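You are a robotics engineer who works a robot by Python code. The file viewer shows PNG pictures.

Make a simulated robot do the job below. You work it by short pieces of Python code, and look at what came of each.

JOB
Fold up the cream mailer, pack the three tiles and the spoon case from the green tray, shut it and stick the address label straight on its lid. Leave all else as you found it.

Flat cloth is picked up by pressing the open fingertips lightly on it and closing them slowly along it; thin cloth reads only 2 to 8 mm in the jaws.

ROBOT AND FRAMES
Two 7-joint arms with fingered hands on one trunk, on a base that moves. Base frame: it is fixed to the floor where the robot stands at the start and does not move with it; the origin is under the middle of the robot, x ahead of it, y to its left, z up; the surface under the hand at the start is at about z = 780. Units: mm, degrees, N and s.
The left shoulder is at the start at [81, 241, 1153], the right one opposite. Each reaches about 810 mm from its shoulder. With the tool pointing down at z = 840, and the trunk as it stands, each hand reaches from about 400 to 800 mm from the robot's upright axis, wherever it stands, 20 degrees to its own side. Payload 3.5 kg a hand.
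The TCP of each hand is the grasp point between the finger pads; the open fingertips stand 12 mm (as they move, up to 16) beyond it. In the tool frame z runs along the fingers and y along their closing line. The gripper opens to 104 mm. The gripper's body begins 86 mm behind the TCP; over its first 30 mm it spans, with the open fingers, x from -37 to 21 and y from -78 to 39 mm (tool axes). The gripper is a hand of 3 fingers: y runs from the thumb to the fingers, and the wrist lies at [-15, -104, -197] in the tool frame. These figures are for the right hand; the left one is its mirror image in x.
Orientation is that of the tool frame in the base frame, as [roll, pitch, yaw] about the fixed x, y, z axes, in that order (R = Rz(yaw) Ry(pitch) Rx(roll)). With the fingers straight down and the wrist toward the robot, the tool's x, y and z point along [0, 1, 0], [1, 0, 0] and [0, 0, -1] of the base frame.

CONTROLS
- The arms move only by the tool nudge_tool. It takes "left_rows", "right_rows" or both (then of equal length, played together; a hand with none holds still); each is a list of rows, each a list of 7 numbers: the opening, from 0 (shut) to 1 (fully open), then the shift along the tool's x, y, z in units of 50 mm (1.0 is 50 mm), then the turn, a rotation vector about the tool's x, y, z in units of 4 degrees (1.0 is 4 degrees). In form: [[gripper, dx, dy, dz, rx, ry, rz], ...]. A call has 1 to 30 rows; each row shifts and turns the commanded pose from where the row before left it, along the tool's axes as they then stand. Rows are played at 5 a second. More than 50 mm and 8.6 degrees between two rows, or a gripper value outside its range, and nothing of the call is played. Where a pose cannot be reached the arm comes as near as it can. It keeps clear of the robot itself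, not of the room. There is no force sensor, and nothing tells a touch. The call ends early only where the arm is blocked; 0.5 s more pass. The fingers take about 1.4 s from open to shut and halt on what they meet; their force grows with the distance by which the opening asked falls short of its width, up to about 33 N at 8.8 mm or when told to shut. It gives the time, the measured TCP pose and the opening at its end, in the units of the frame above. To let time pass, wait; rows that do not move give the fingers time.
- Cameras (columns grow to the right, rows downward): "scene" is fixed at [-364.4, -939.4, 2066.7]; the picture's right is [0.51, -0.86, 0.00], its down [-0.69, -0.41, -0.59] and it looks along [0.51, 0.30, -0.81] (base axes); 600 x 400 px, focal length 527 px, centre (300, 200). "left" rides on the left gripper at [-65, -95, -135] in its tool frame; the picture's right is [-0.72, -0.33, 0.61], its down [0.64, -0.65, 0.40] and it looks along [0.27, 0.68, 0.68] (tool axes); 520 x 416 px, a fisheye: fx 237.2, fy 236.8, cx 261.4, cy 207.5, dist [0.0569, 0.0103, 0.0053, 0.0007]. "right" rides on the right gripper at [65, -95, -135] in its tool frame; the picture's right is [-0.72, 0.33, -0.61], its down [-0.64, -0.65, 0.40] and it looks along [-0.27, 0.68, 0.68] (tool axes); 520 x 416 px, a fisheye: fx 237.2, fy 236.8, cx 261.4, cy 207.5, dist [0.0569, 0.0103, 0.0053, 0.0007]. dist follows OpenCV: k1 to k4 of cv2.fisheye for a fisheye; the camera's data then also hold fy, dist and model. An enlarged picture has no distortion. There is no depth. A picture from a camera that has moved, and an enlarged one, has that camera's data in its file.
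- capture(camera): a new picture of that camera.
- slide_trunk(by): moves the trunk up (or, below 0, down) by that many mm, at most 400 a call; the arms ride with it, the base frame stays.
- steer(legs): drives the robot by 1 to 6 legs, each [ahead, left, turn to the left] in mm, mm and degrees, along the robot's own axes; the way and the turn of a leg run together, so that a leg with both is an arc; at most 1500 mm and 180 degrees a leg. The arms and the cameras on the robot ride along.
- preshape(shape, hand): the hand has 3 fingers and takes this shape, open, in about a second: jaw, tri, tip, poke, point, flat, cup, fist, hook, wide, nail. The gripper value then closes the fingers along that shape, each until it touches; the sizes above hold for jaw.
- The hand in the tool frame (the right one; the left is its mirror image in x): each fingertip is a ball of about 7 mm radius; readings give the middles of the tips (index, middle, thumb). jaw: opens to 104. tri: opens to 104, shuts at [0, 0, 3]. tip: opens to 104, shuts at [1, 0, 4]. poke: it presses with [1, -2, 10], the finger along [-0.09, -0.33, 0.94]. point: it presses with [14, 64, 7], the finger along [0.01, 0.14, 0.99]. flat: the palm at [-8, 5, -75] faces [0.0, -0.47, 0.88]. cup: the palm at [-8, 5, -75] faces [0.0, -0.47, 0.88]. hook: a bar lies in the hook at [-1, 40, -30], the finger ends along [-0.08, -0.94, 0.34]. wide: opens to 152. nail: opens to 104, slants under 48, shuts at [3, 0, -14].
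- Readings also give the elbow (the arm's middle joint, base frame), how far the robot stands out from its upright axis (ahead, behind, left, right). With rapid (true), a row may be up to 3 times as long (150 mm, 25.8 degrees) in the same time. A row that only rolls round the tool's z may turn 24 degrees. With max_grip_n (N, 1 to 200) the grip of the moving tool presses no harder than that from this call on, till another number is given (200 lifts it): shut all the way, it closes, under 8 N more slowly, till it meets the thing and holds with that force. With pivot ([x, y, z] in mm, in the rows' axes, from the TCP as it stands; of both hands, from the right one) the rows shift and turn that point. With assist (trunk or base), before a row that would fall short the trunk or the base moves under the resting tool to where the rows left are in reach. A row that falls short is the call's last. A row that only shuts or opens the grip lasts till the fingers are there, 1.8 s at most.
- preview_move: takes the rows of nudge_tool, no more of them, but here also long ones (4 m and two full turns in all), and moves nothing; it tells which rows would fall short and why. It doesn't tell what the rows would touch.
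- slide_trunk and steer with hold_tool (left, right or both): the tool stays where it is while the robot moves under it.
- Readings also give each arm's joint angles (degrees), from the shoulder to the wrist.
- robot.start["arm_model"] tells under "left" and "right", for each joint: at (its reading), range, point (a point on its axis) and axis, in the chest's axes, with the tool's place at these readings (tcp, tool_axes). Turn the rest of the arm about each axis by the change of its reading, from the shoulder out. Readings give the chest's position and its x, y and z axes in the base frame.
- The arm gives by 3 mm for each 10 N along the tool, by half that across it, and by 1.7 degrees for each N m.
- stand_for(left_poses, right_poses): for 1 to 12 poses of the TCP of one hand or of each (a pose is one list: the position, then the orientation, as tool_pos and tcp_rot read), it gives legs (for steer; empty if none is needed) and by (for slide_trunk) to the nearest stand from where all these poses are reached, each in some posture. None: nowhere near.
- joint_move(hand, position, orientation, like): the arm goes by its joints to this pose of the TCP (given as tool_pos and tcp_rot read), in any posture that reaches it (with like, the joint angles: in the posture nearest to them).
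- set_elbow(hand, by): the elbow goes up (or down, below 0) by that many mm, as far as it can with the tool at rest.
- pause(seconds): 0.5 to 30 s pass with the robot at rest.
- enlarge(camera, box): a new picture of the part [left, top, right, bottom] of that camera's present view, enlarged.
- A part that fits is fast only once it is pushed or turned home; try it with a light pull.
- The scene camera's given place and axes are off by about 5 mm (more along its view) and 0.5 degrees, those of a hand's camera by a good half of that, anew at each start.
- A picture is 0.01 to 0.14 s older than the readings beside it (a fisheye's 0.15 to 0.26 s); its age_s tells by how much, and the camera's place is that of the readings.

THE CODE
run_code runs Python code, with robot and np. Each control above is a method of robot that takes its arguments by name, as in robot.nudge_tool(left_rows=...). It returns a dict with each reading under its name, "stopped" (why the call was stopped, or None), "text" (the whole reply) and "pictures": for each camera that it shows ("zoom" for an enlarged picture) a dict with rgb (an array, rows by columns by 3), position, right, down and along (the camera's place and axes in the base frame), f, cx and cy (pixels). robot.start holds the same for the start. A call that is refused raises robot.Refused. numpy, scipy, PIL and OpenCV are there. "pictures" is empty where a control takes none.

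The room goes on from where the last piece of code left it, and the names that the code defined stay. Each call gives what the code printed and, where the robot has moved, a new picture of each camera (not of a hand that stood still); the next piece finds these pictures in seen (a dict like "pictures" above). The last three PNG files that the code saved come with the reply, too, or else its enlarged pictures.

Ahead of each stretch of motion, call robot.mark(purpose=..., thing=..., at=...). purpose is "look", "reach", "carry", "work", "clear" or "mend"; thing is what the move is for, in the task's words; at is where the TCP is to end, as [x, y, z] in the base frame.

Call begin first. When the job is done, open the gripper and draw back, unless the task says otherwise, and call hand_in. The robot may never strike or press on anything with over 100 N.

Request:
begin()

```text
The code runs in /workdir/runs/start0.
t: 0.0
left_tool_pos: [472.6, -5.1, 1156.4]
left_tcp_rot: [-180.0, -0.1, 90.0]
left_width: 104.1
left_shape: jaw
left_fingertips: [[-6.1, 58.4, 3.1], [10.8, 58.7, 4.2], [0.1, -59.2, 2.0]]
left_joint angles: [111.0, 8.1, -62.6, 99.3, 66.0, -115.2, 79.5]
left_elbow: [375.4, 258.5, 1225.9]
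right_tool_pos: [318.8, -426.7, 1018.7]
right_tcp_rot: [-180.0, 0.0, 90.0]
right_width: 103.6
right_shape: jaw
right_fingertips: [[6.5, 58.1, 2.7], [-11.5, 59.3, 3.2], [-0.1, -59.8, 2.2]]
right_joint angles: [-26.6, 58.6, 72.1, 140.8, 81.8, -94.3, 20.4]
right_elbow: [9.5, -513.0, 1040.9]
trunk travel left (down, up): [-250.0, 504.0]
robot x, y, heading: [0.6, -0.8, -0.1]
stands out: [549.0, 240.0, 319.0, 578.0]
chest position: [63.0, 0.2, 1156.2]
chest axes: [[0.9853, 0.0, -0.1709], [0.0, 1.0, 0.0], [0.1709, 0.0, 0.9853]]
at 0 s; pictures: scene, right, left
```

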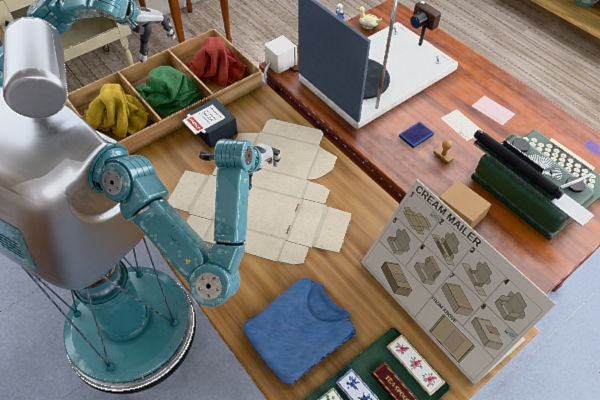

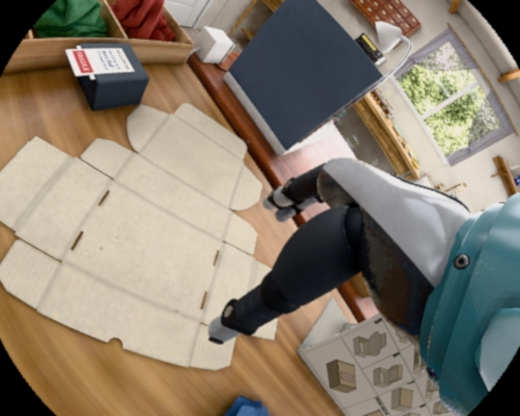

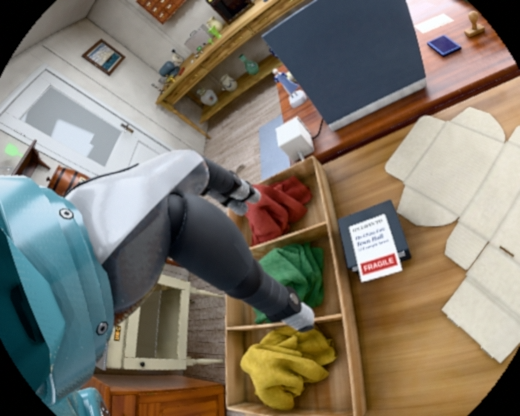

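```python
from PIL import Image
import json
print(robot.start.keys())
for k,v in robot.start['pictures'].items():
    print(k,{a:(b if a!='rgb' else b.shape) for a,b in v.items()})
def save(p,name,scale=1):
    im=Image.fromarray(np.asarray(p['rgb'] if isinstance(p,dict) else p).astype(np.uint8))
    if scale!=1: im=im.resize((int(im.width*scale),int(im.height*scale)),Image.LANCZOS)
    im.save(name)
r=robot.enlarge(camera='scene',box=[355,170,565,390]); z1=r['pictures']['zoom']; save(z1,'a.png'); print({a:(b if a!='rgb' else b.shape) for a,b in z1.items()})
r=robot.enlarge(camera='scene',box=[160,100,370,280]); z2=r['pictures']['zoom']; save(z2,'b.png')
r=robot.enlarge(camera='scene',box=[290,300,470,400]); z3=r['pictures']['zoom']; save(z3,'c.png')
print(robot.start['arm_model'])
```

```text
dict_keys(['stopped', 'text', 't', 'left_tool_pos', 'left_tcp_rot', 'left_width', 'left_shape', 'left_fingertips', 'left_joint angles', 'left_elbow', 'right_tool_pos', 'right_tcp_rot', 'right_width', 'right_shape', 'right_fingertips', 'right_joint angles', 'right_elbow', 'trunk travel left (down, up)', 'robot x, y, heading', 'stands out', 'chest position', 'chest axes', 'pictures', 'arm_model'])
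scene {'position': array([-364.4, -939.4, 2066.7]), 'right': array([ 0.5075, -0.8617,  0.    ]), 'down': array([-0.6938, -0.4087, -0.593 ]), 'along': array([ 0.5109,  0.3009, -0.8052]), 'f': 526.9, 'cx': 300.0, 'cy': 200.0, 'age_s': 0.036, 'rgb': (400, 600, 3)}
right {'position': array([ 222.3, -363.3, 1152.8]), 'right': array([ 0.3269, -0.7185,  0.6139]), 'down': array([-0.6519, -0.6418, -0.4039]), 'along': array([ 0.6842, -0.2682, -0.6781]), 'f': 237.2, 'cx': 261.4, 'cy': 207.5, 'fy': 236.8, 'dist': array([0.0569, 0.0103, 0.0053, 0.0007]), 'model': 'fisheye', 'age_s': 0.171, 'rgb': (416, 520, 3)}
left {'position': array([ 376.2,  -69.1, 1290.9]), 'right': array([-0.3257, -0.7191, -0.6138]), 'down': array([-0.6532,  0.6405, -0.4038]), 'along': array([ 0.6835,  0.2694, -0.6783]), 'f': 237.2, 'cx': 261.4, 'cy': 207.5, 'fy': 236.8, 'dist': array([0.0569, 0.0103, 0.0053, 0.0007]), 'model': 'fisheye', 'age_s': 0.232, 'rgb': (416, 520, 3)}
{'position': array([-364.4, -939.4, 2066.7]), 'right': array([ 0.5075, -0.8617,  0.    ]), 'down': array([-0.6938, -0.4087, -0.593 ]), 'along': array([ 0.5109,  0.3009, -0.8052]), 'f': 958.1, 'cx': 54.5, 'cy': 54.5, 'age_s': 0.036, 'rgb': (400, 600, 3)}
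{'left': {'at': [110.99, 8.11, -62.6, 99.32, 66.04, -115.17, 79.51], 'range': [[-66.0, 170.0], [-23.0, 147.0], [-147.0, 147.0], [2.0, 144.0], [-164.0, 164.0], [-115.0, 115.0], [-172.0, 172.0]], 'point': [[20.0, 173.5, 0.0], [20.0, 240.5, 0.0], [103.6, 253.3, 32.1], [297.4, 257.8, 120.6], [305.8, 178.4, 169.4], [268.5, 9.9, 247.2], [308.7, 10.0, 209.6]], 'axis': [[0.0, -1.0, 0.0], [-0.3582, 0.0, 0.9337], [-0.9243, -0.1411, -0.3546], [0.3786, -0.4556, -0.8056], [0.197, 0.8902, -0.4109], [-0.6726, -0.1822, -0.7172], [-0.7293, -0.0006, 0.6842]], 'slides': [False, False, False, False, False, False, False], 'tcp': [405.1, -5.1, 70.7], 'tool_axes': [[-0.0006, 1.0, 0.0002], [0.9853, 0.0005, 0.1707], [0.1707, 0.0003, -0.9853]]}, 'right': {'at': [-26.6, 58.58, 72.05, 140.81, 81.75, -94.29, 20.38], 'range': [[-66.0, 170.0], [-23.0, 147.0], [-147.0, 147.0], [2.0, 144.0], [-164.0, 164.0], [-115.0, 115.0], [-172.0, 172.0]], 'point': [[20.0, -173.5, 0.0], [20.0, -240.5, 0.0], [-1.1, -317.7, -42.2], [-32.0, -512.1, -123.7], [30.0, -507.7, -53.8], [140.7, -441.8, 84.9], [180.8, -441.8, 47.3]], 'axis': [[0.0, -1.0, 0.0], [-0.8942, 0.0, 0.4477], [-0.2334, -0.8533, -0.4662], [-0.7329, -0.1607, 0.6611], [0.5847, 0.348, 0.7328], [0.239, -0.9371, 0.2543], [0.7294, 0.0004, -0.6841]], 'slides': [False, False, False, False, False, False, False], 'tcp': [277.3, -426.6, -91.6], 'tool_axes': [[-0.0008, 1.0, -0.0003], [0.9853, 0.0009, 0.1708], [0.1708, -0.0002, -0.9853]]}}
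at 0 s; pictures: a.png, b.png, c.png
```

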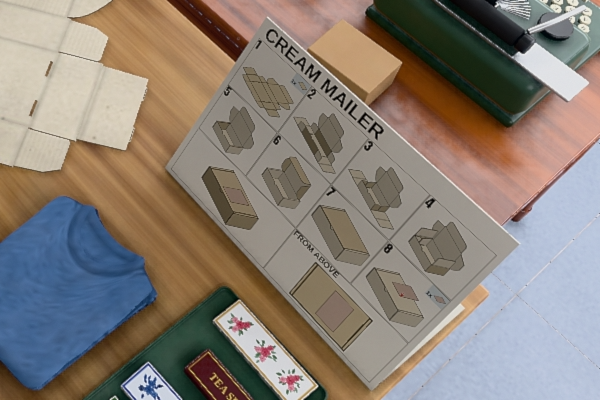

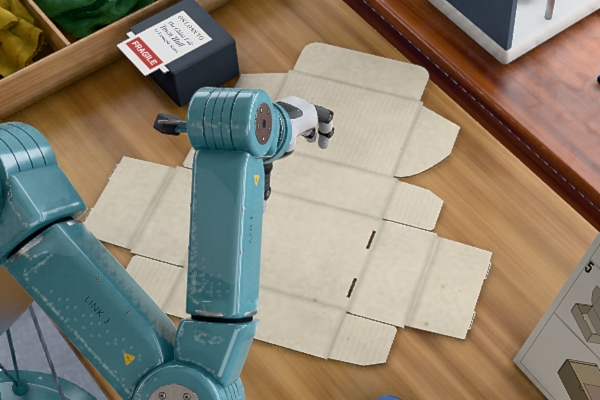

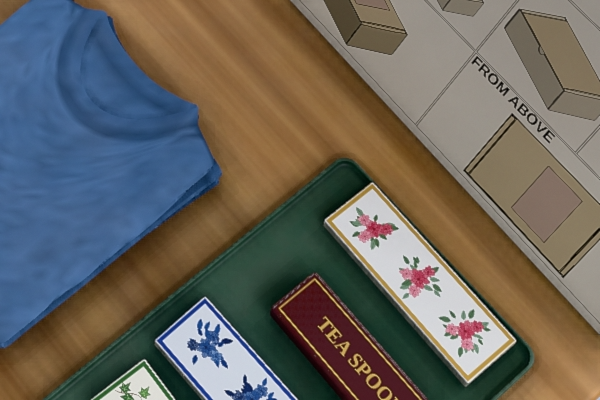

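```python
import cv2
def mosaic(x0,y0,x1,y1,cam='scene',s=6):
    W=int((x1-x0)*s);H=int((y1-y0)*s)
    out=np.zeros((H,W,3),np.uint8)
    for yy in range(y0,y1,66):
        for xx in range(x0,x1,99):
            bx=min(xx,500); by=min(yy,333)
            p=robot.enlarge(camera=cam,box=[bx,by,bx+100,by+66.667])['pictures']['zoom']
            k=p['f']/526.9
            # map to mosaic
            a=s/k
            tx=(300-x0)*s-p['cx']*a; ty=(200-y0)*s-p['cy']*a
            M=np.array([[a,0,tx],[0,a,ty]])
            w=cv2.warpAffine(p['rgb'],M,(W,H),flags=cv2.INTER_LINEAR)
            m=cv2.warpAffine(np.ones(p['rgb'].shape[:2],np.uint8)*255,M,(W,H),flags=cv2.INTER_LINEAR)>254
            out[m]=w[m]
    return dict(rgb=out,position=p['position'],right=p['right'],down=p['down'],along=p['along'],f=526.9*s,cx=(300-x0)*s,cy=(200-y0)*s)
card=mosaic(358,175,556,390)
save(card,'card.png')
src=np.float32([[(417.5-358)*6,(179-175)*6],[(555.5-358)*6,(303.5-175)*6],[(473.5-358)*6,(384-175)*6],[(361-358)*6,(262-175)*6]])
dst=np.float32([[0,0],[1600,0],[1600,1150],[0,1150]])
save(cv2.warpPerspective(card['rgb'],cv2.getPerspectiveTransform(src,dst),(1600,1150),flags=cv2.INTER_CUBIC),'card_r.png')
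```

```text
at 0 s; pictures: card.png, card_r.png
```

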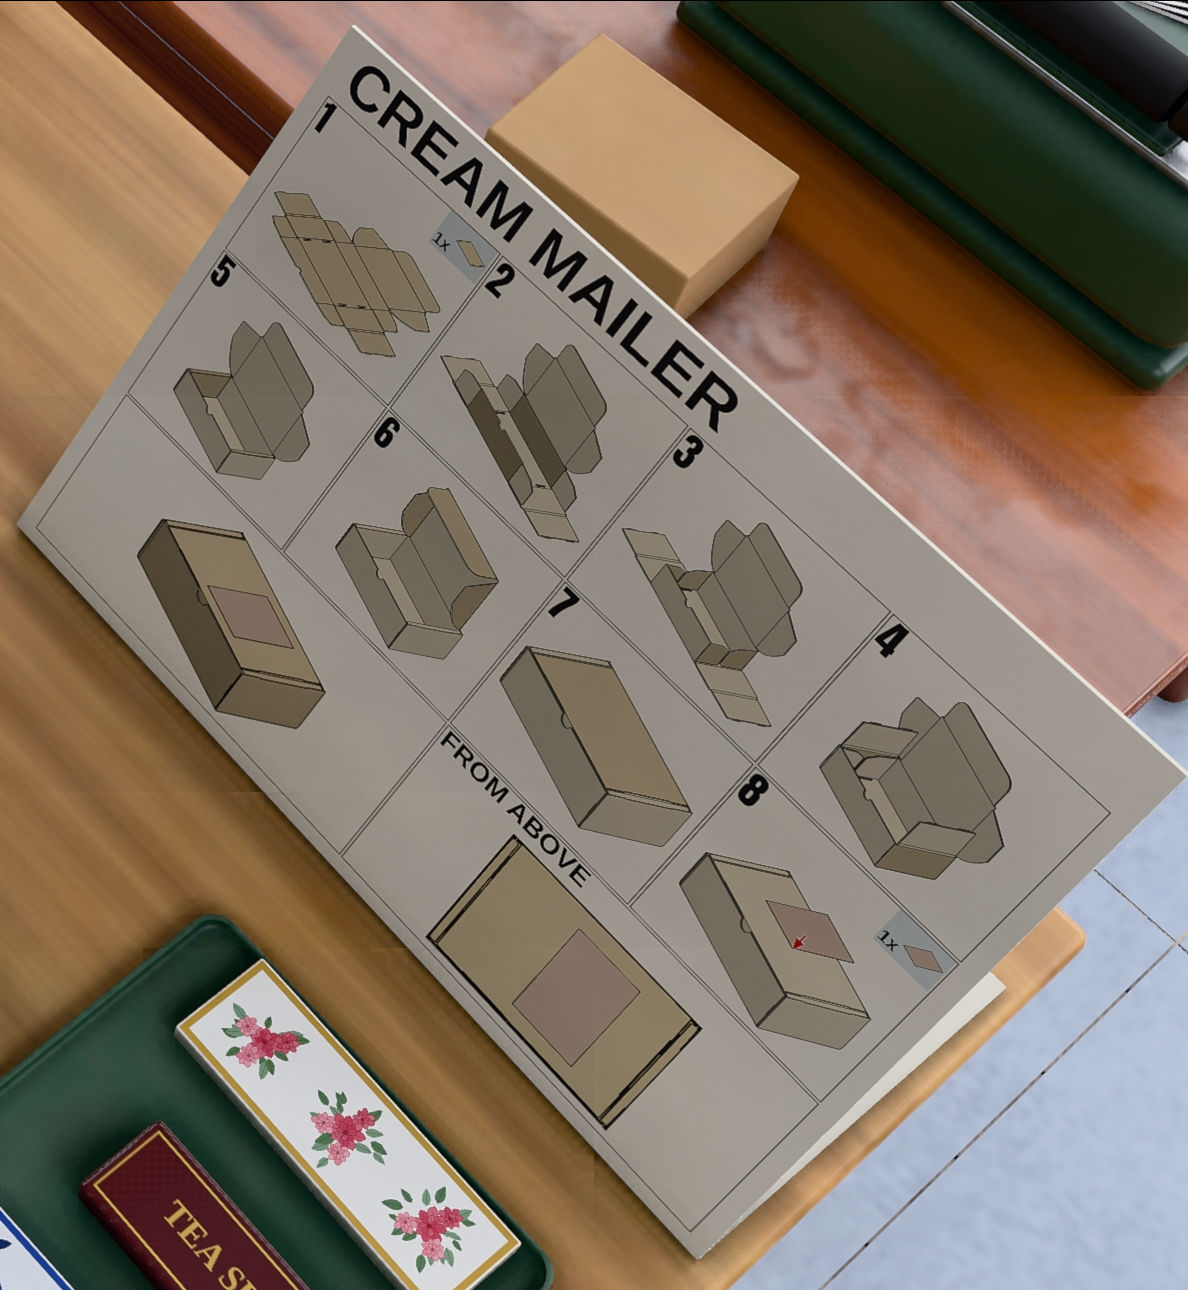

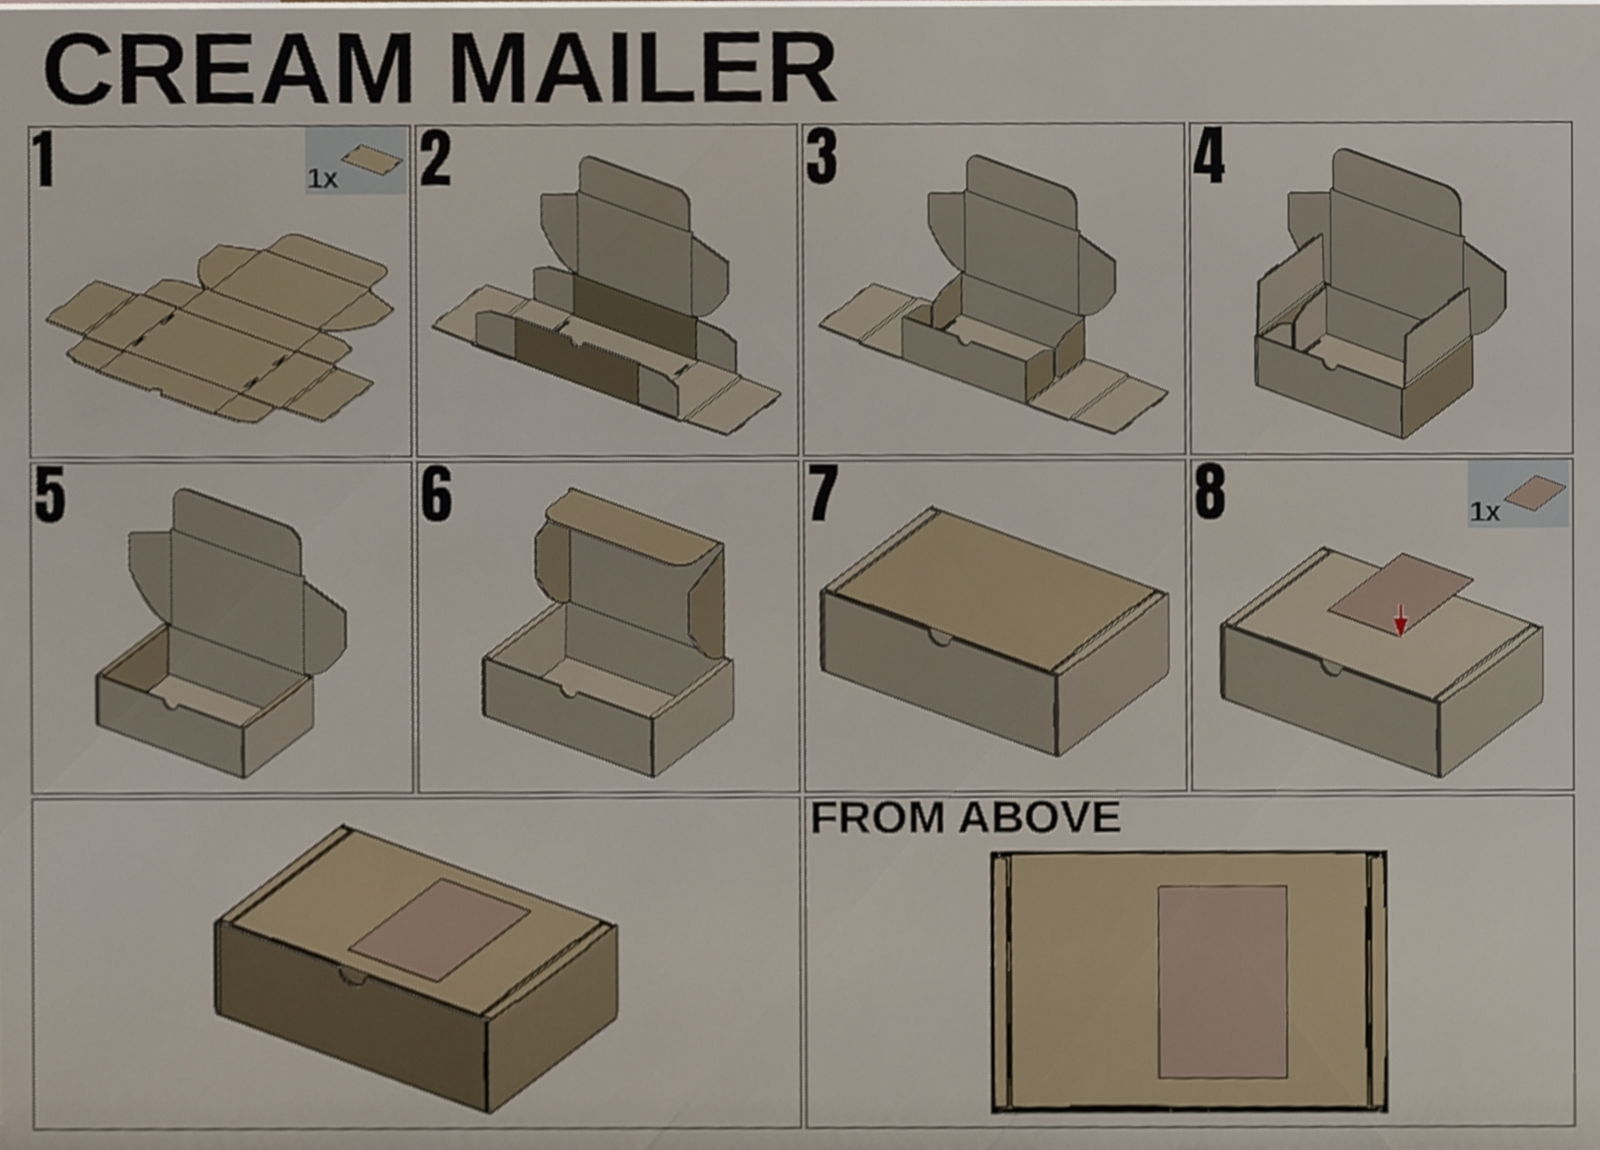

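```python
from scipy.spatial.transform import Rotation as Rot
from PIL import ImageDraw
def proj(p,P):
    P=np.asarray(P,float); d=P-p['position']
    x=d@p['right'];y=d@p['down'];z=d@p['along']
    if p.get('model')=='fisheye':
        r=np.hypot(x,y)+1e-9; th=np.arctan2(r,z); k=p['dist']
        td=th*(1+k[0]*th**2+k[1]*th**4+k[2]*th**6+k[3]*th**8)
        return np.stack([p['cx']+p['f']*td*x/r,p['cy']+p['fy']*td*y/r],-1)
    return np.stack([p['cx']+p['f']*x/z,p['cy']+p['f']*y/z],-1)
def ray(p,u,v):
    if p.get('model')=='fisheye':
        a=(u-p['cx'])/p['f'];b=(v-p['cy'])/p['fy'];td=np.hypot(a,b);th=td;k=p['dist']
        for i in range(20): th=td/(1+k[0]*th**2+k[1]*th**4+k[2]*th**6+k[3]*th**8)
        s=np.sin(th)/(td+1e-12); d=a*s*p['right']+b*s*p['down']+np.cos(th)*p['along']
    else:
        d=(u-p['cx'])/p['f']*p['right']+(v-p['cy'])/p['f']*p['down']+p['along']
    return d/np.linalg.norm(d)
def hit(p,u,v,z=780,ax=2):
    d=ray(p,u,v);t=(z-p['position'][ax])/d[ax];return p['position']+t*d
def tri(obs):
    A=np.zeros((3,3));b=np.zeros(3)
    for p,u,v in obs:
        d=ray(p,u,v);M=np.eye(3)-np.outer(d,d);A+=M;b+=M@p['position']
    X=np.linalg.solve(A,b)
    return X,[round(float(np.linalg.norm(np.cross(X-p['position'],ray(p,u,v)))),1) for p,u,v in obs]
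def top(p,x0,x1,y0,y1,z=780,s=2,grid=50):
    # picture: up=+x, left=+y
    H=int((x1-x0)*s);W=int((y1-y0)*s)
    X,Y=np.meshgrid(x1-np.arange(H)/s,y1-np.arange(W)/s,indexing='ij')
    uv=proj(p,np.stack([X,Y,np.full_like(X,z)],-1)).astype(np.float32)
    im=cv2.remap(np.asarray(p['rgb']),uv[...,0],uv[...,1],cv2.INTER_CUBIC)
    if grid:
        im=Image.fromarray(im);d=ImageDraw.Draw(im)
        for x in range(int(np.ceil(x0/grid))*grid,int(x1)+1,grid):
            for y in range(int(np.ceil(y0/grid))*grid,int(y1)+1,grid):
                c=((y1-y)*s,(x1-x)*s); d.line([c[0]-4,c[1],c[0]+4,c[1]],fill=(255,0,0)); d.line([c[0],c[1]-4,c[0],c[1]+4],fill=(255,0,0))
            d.text((2,(x1-x)*s),str(x),fill=(0,255,255))
        for y in range(int(np.ceil(y0/grid))*grid,int(y1)+1,grid): d.text(((y1-y)*s,2),str(y),fill=(0,255,255))
        im=np.array(im)
    return im
S0=robot.start['pictures']
sc=mosaic(150,60,400,300,s=5)
save(sc,'sc.png')
save(top(sc,200,800,-700,100),'t1.png')
save(top(S0['scene'],100,1000,-1200,400,s=1),'t0.png')
```

```text
at 0 s; pictures: sc.png, t1.png, t0.png
```

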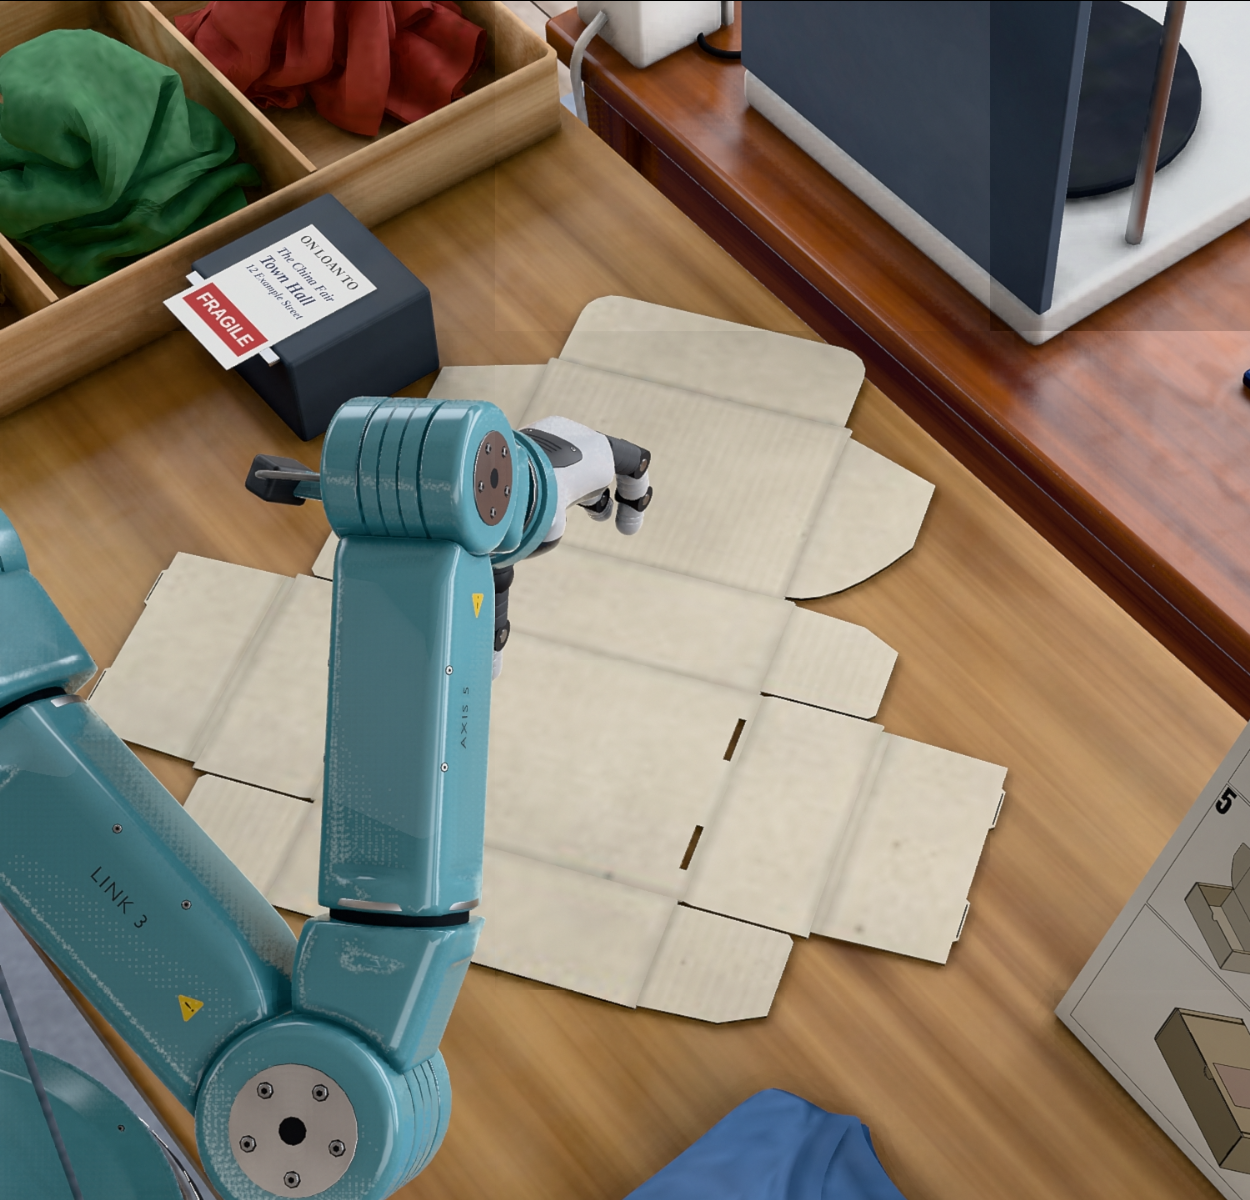

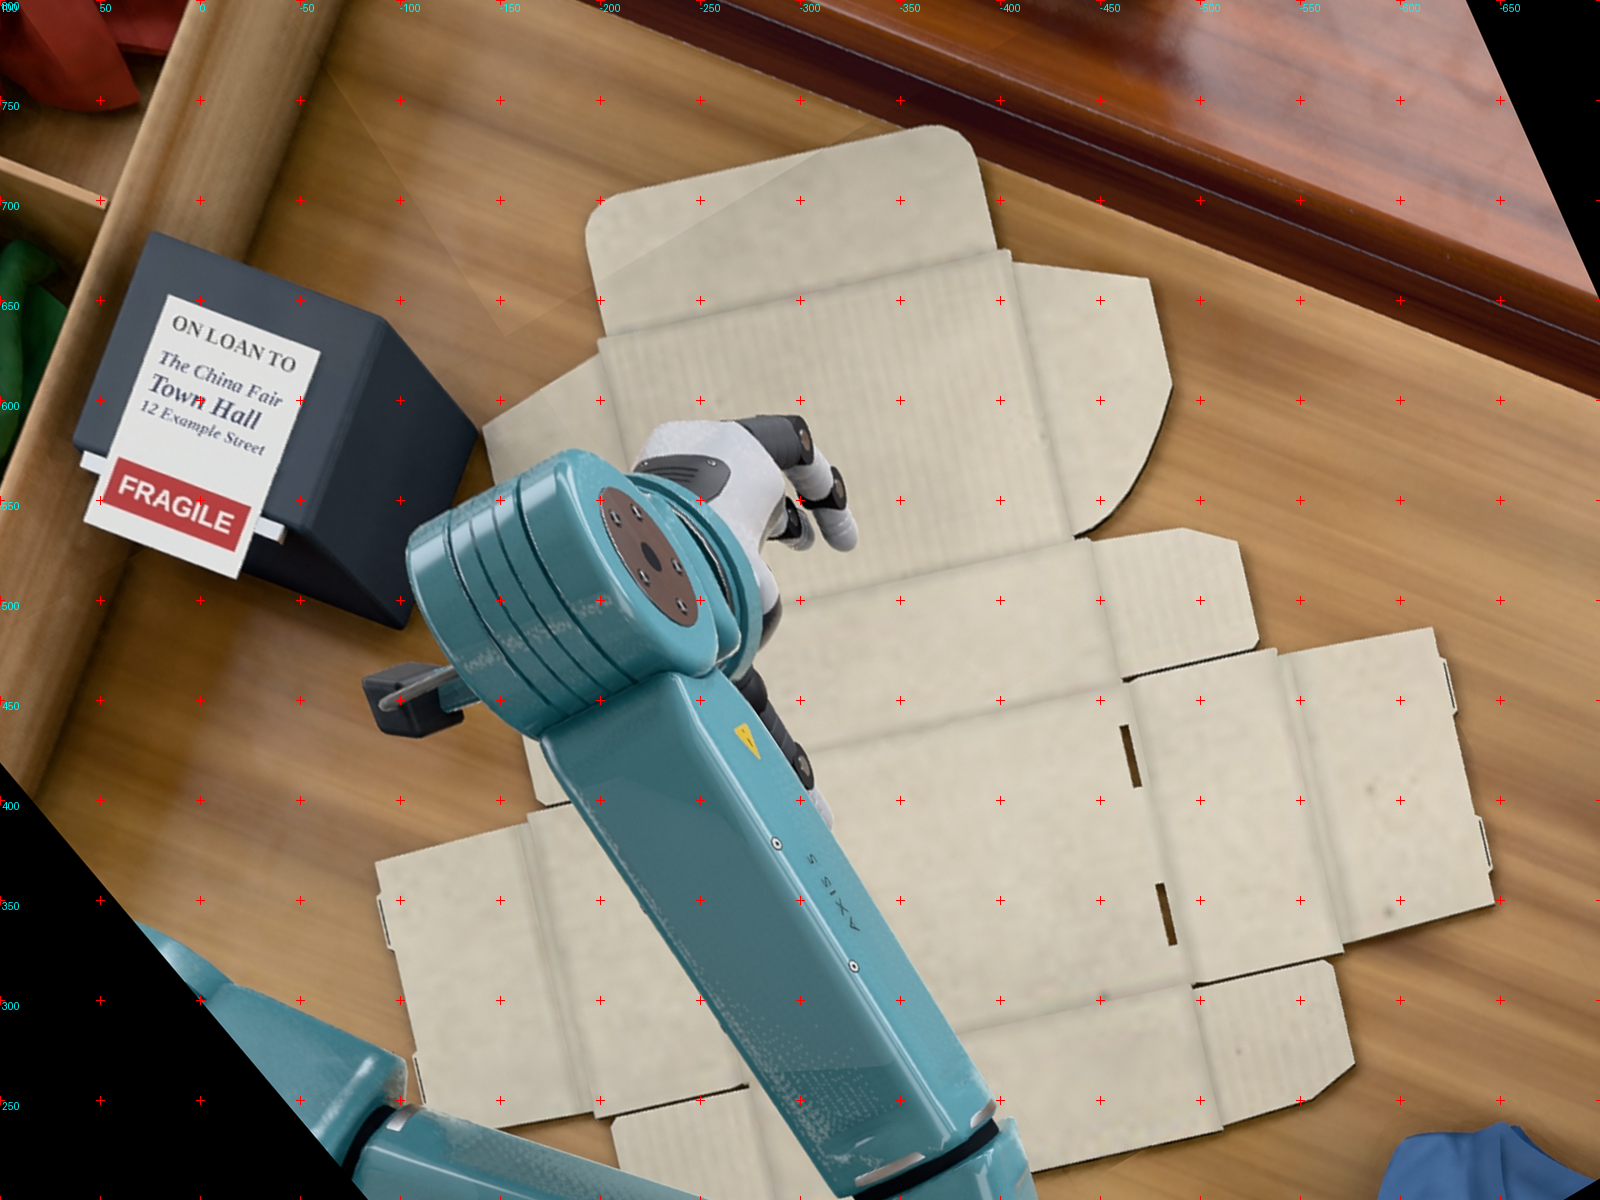

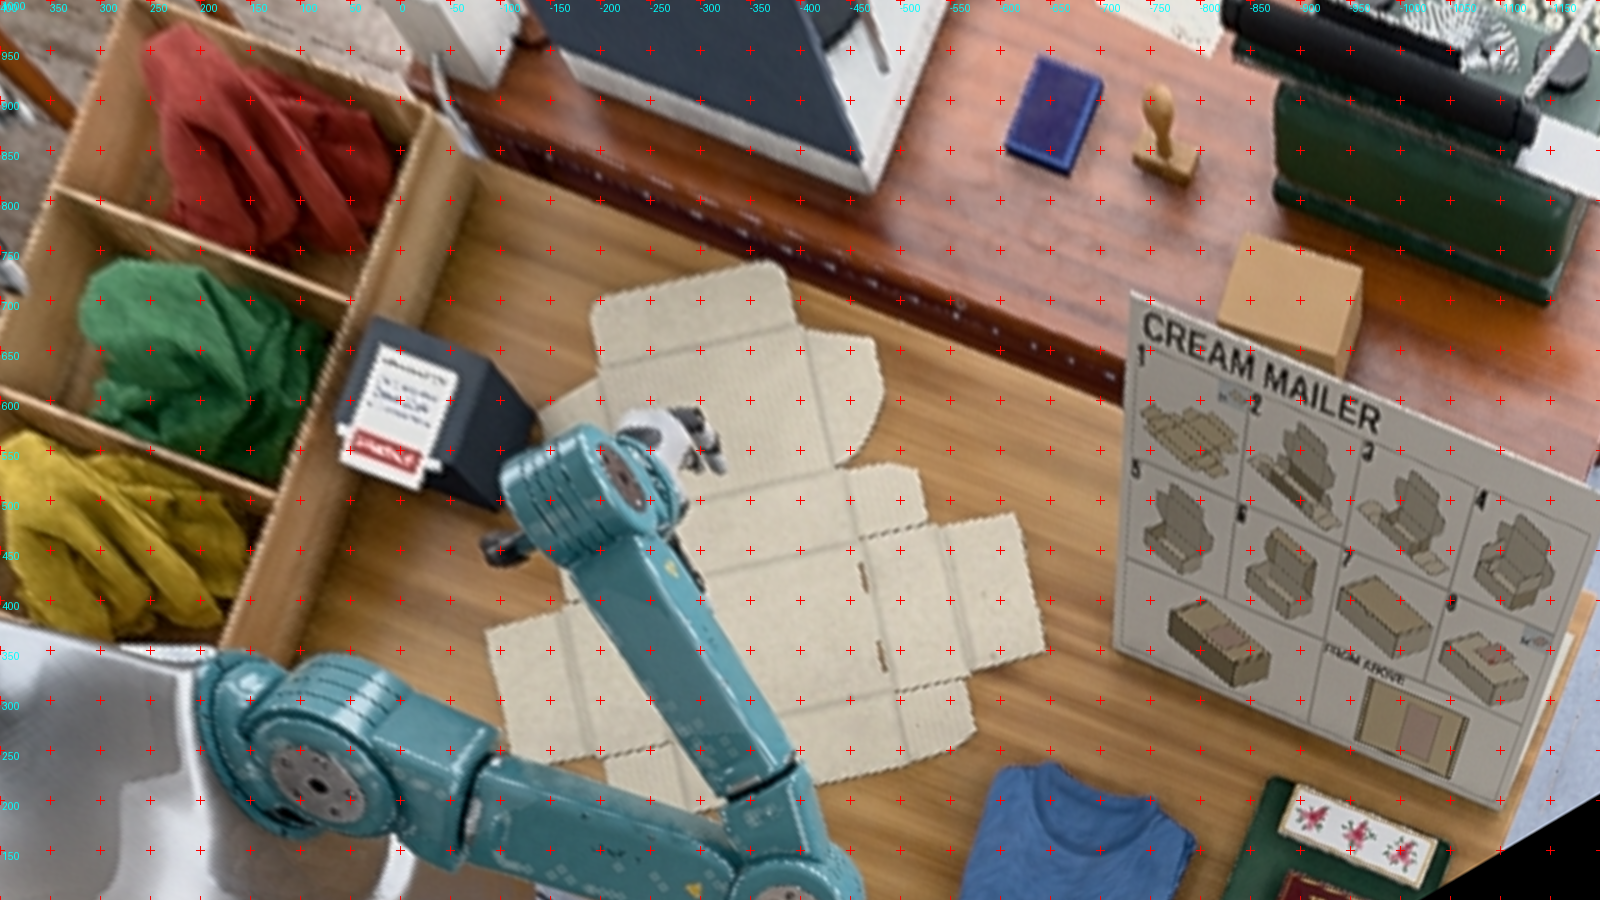

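```python
r=robot.enlarge(camera='right',box=[0,90,300,390]); zr=r['pictures']['zoom']; print({a:(b if a!='rgb' else b.shape) for a,b in zr.items()}); save(zr,'a.png',2)
save(top(S0['right'],100,800,-700,100),'t1.png')
save(top(S0['scene'],-400,1000,-1400,600,s=0.8,grid=100),'t0.png')
```

```text
{'position': array([ 222.3, -363.3, 1152.8]), 'right': array([ 0.3269, -0.7185,  0.6139]), 'down': array([-0.6519, -0.6418, -0.4039]), 'along': array([ 0.6842, -0.2682, -0.6781]), 'f': 175.8, 'cx': 376.9, 'cy': 142.7, 'age_s': 0.171, 'rgb': (520, 520, 3)}
at 0 s; pictures: a.png, t1.png, t0.png
```

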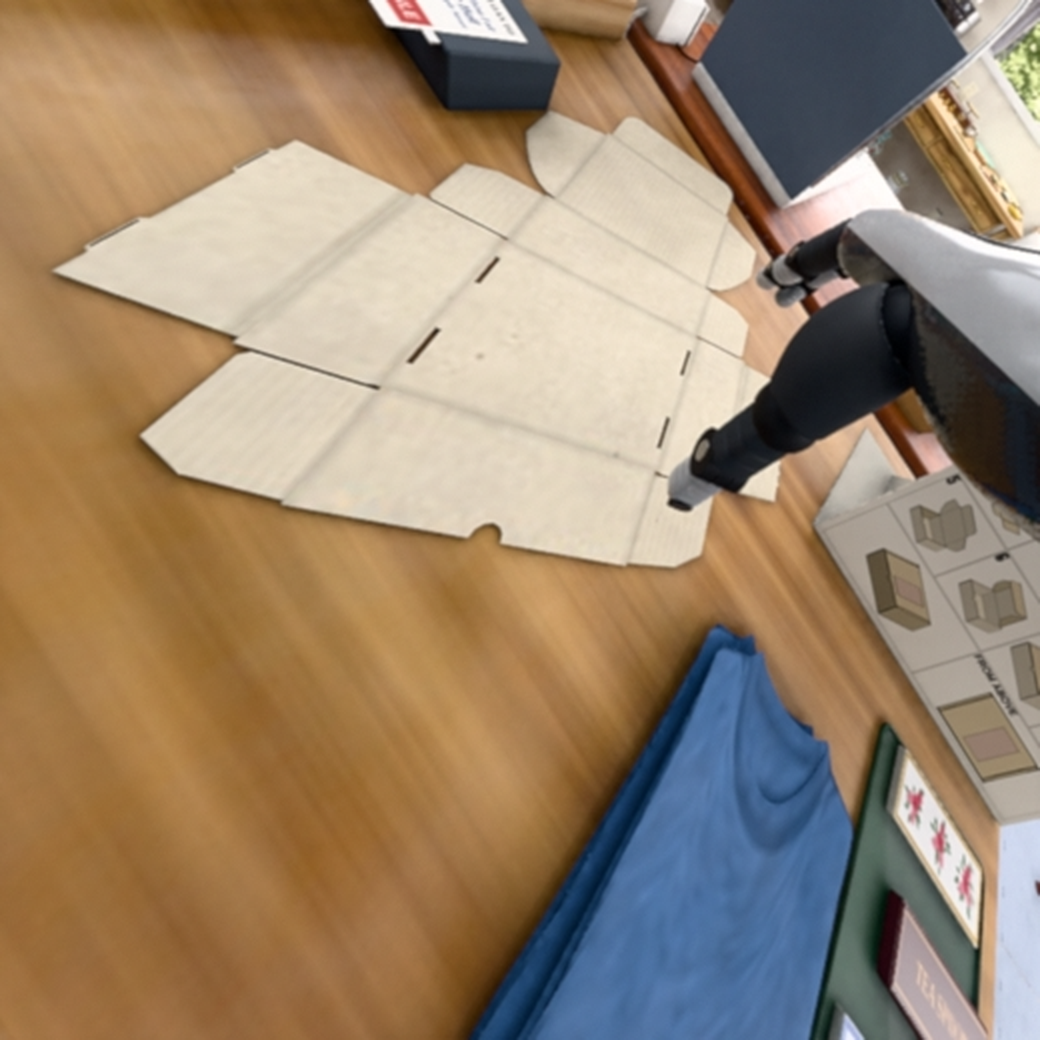

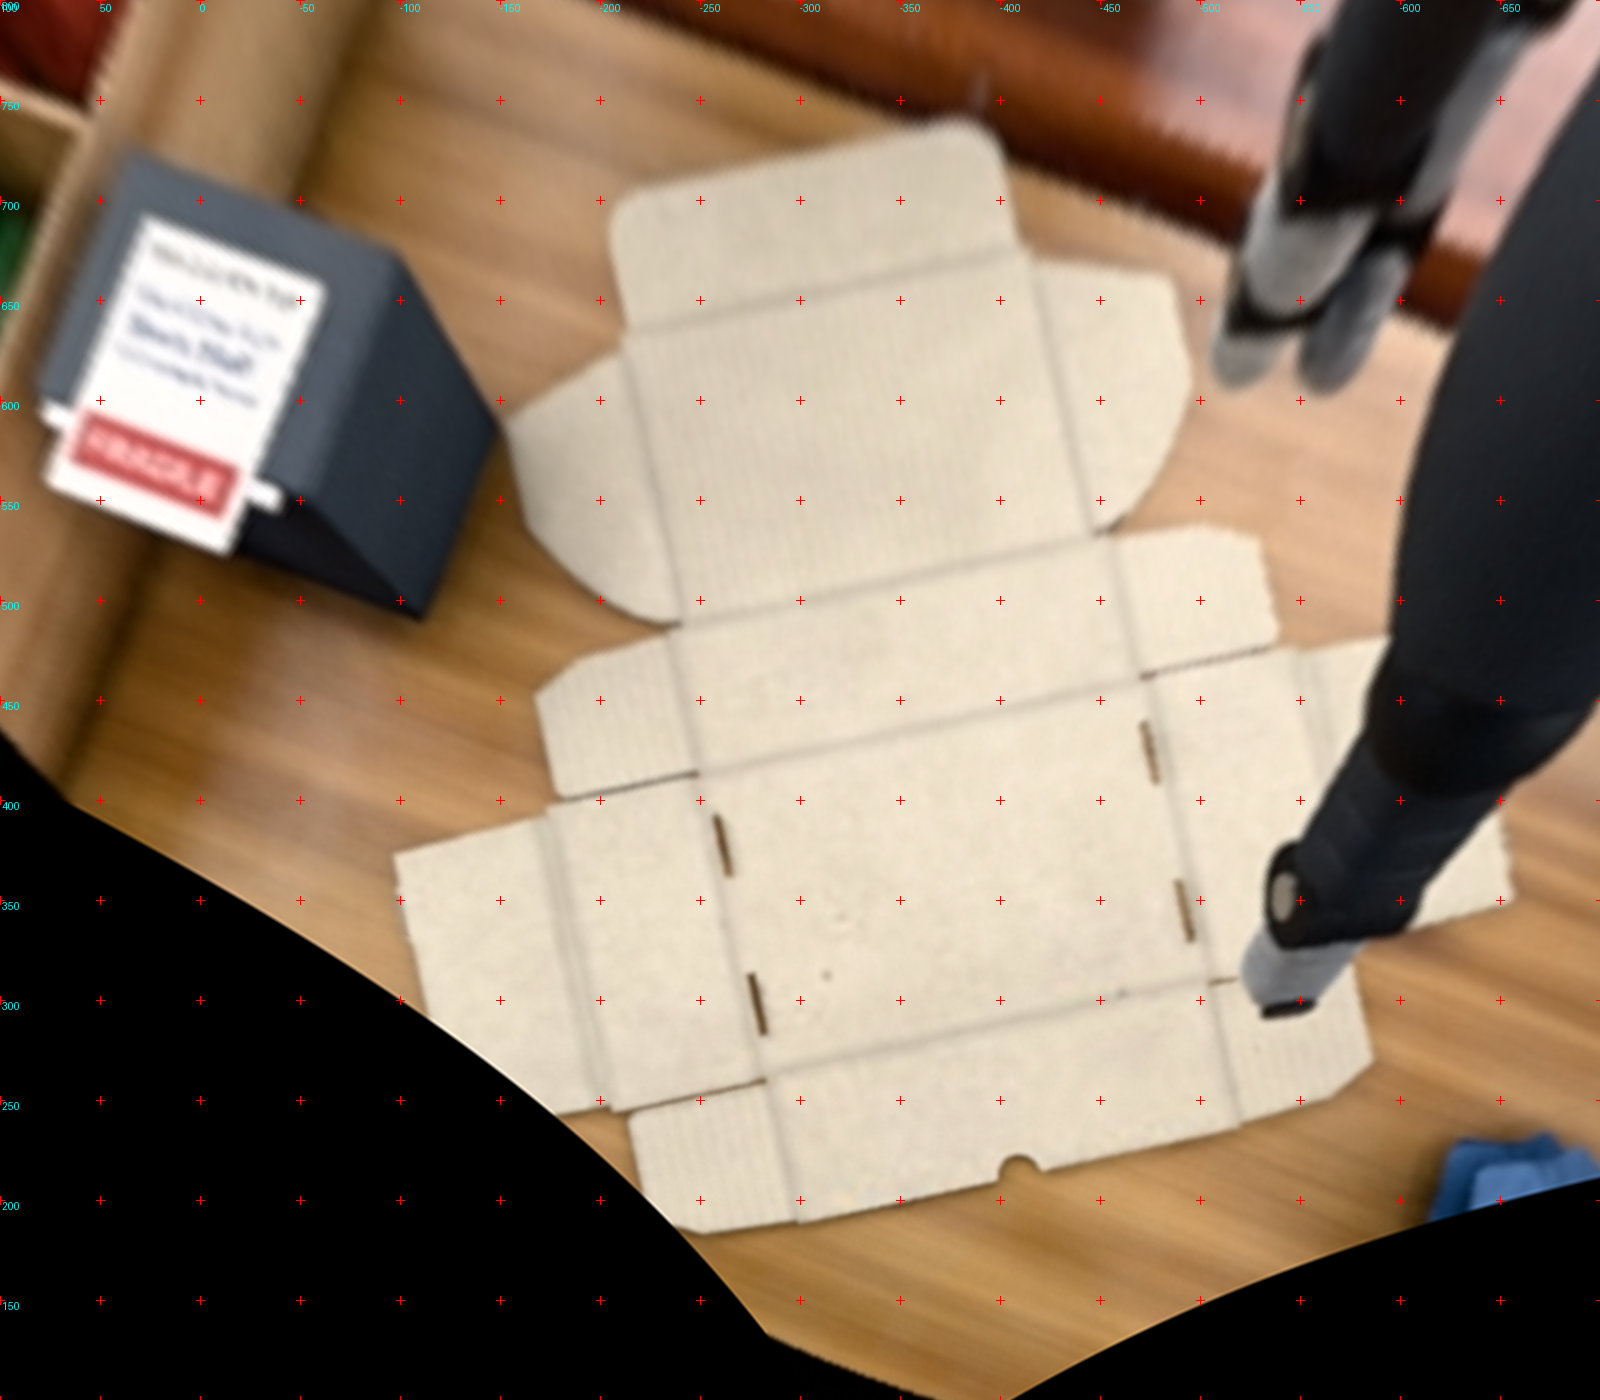

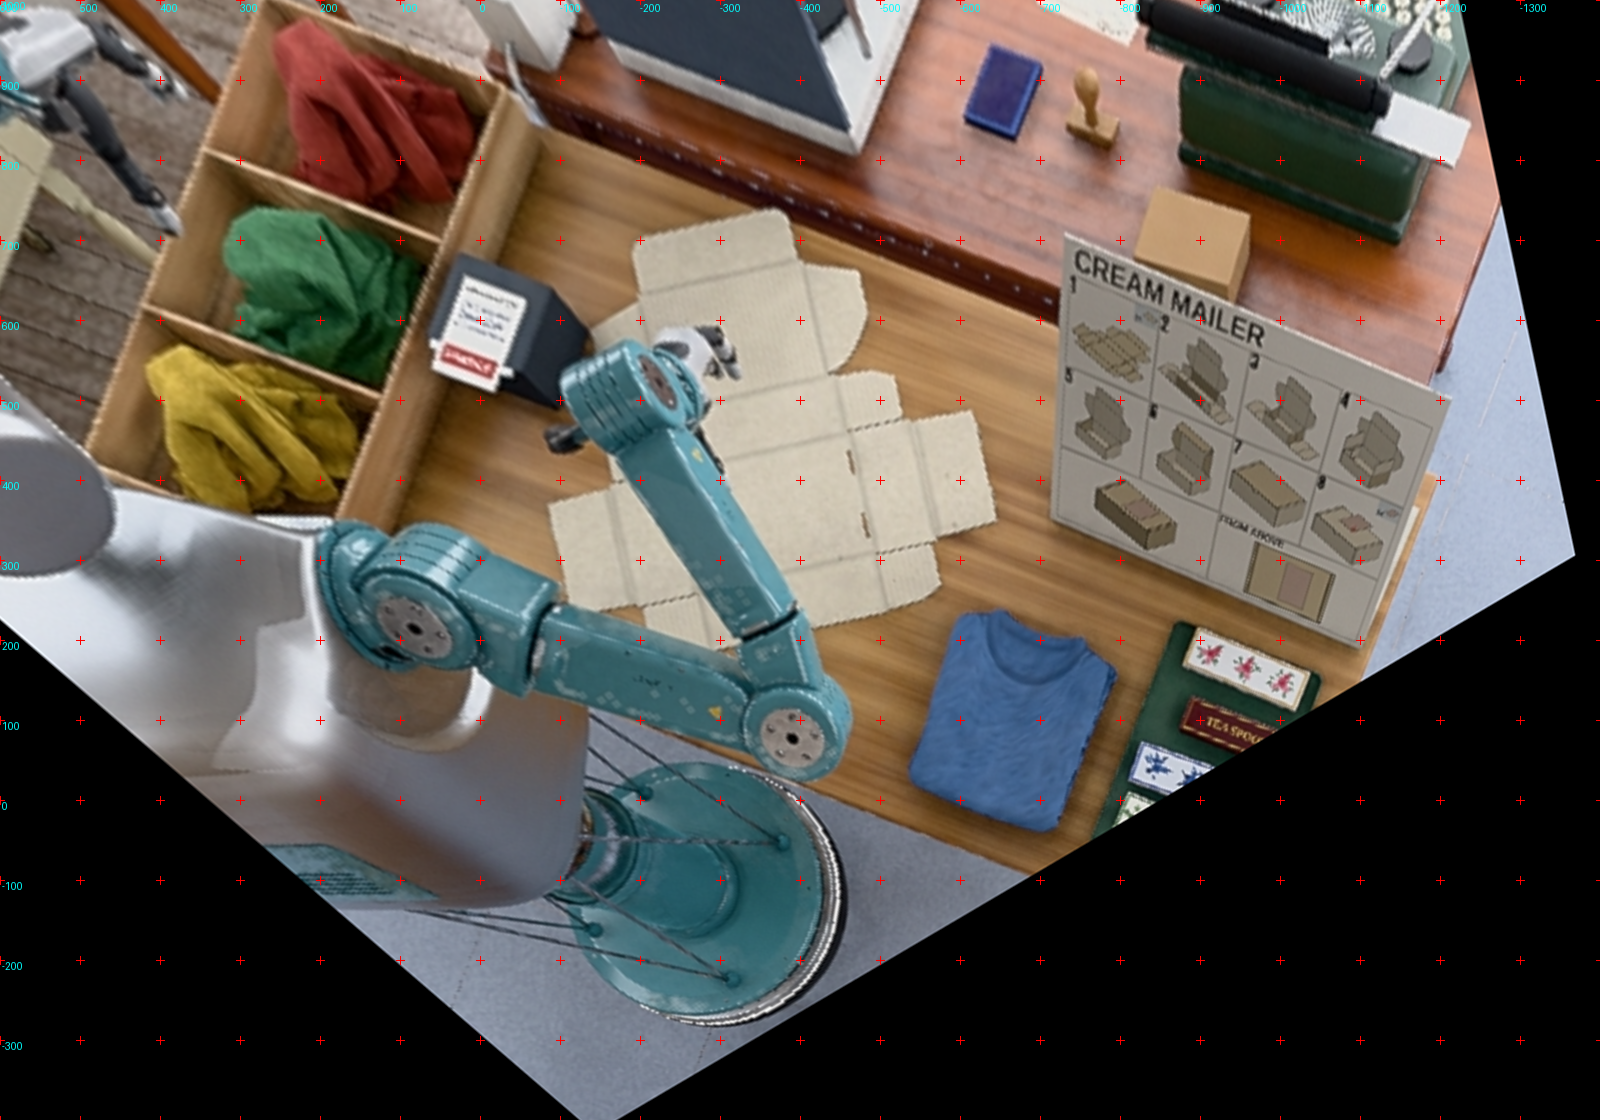

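```python
def zoom(cam,box): return robot.enlarge(camera=cam,box=[float(b) for b in box])['pictures']['zoom']
def zoom_at(cam,P,half=40,base=None):
    base=base or robot.capture(camera=cam)['pictures'][cam]
    u,v=proj(base,P); H,W=base['rgb'].shape[:2]
    hx=half*(1.5 if cam=='scene' else 1)
    u=np.clip(u,hx,W-hx); v=np.clip(v,half,H-half)
    return zoom(cam,[u-hx,v-half,u+hx,v+half])
def tile(ims,n=3):
    ims=[np.asarray(i['rgb'] if isinstance(i,dict) else i) for i in ims]
    h=max(i.shape[0] for i in ims);w=max(i.shape[1] for i in ims)
    rows=(len(ims)+n-1)//n; out=np.zeros((rows*h,n*w,3),np.uint8)
    for k,i in enumerate(ims): out[(k//n)*h:(k//n)*h+i.shape[0],(k%n)*w:(k%n)*w+i.shape[1]]=i
    return out
pts=[[230,-250,780],[215,-410,780],[260,-540,780],[380,-130,780],[540,-190,780],[520,-490,780]]
zs=[zoom_at('right',p,42,S0['right']) for p in pts]
save(tile(zs),'a.png')
pts=[[260,-540,780],[400,-630,780],[570,-460,780],[720,-360,780]]
zs2=[zoom_at('scene',p,25,S0['scene']) for p in pts]
save(tile(zs2,2),'b.png')
fz=zoom('right',[190,290,280,380]); fz2=zoom('right',[250,150,340,240])
save(tile([fz,fz2],2),'c.png')
```

```text
at 0 s; pictures: a.png, b.png, c.png
```

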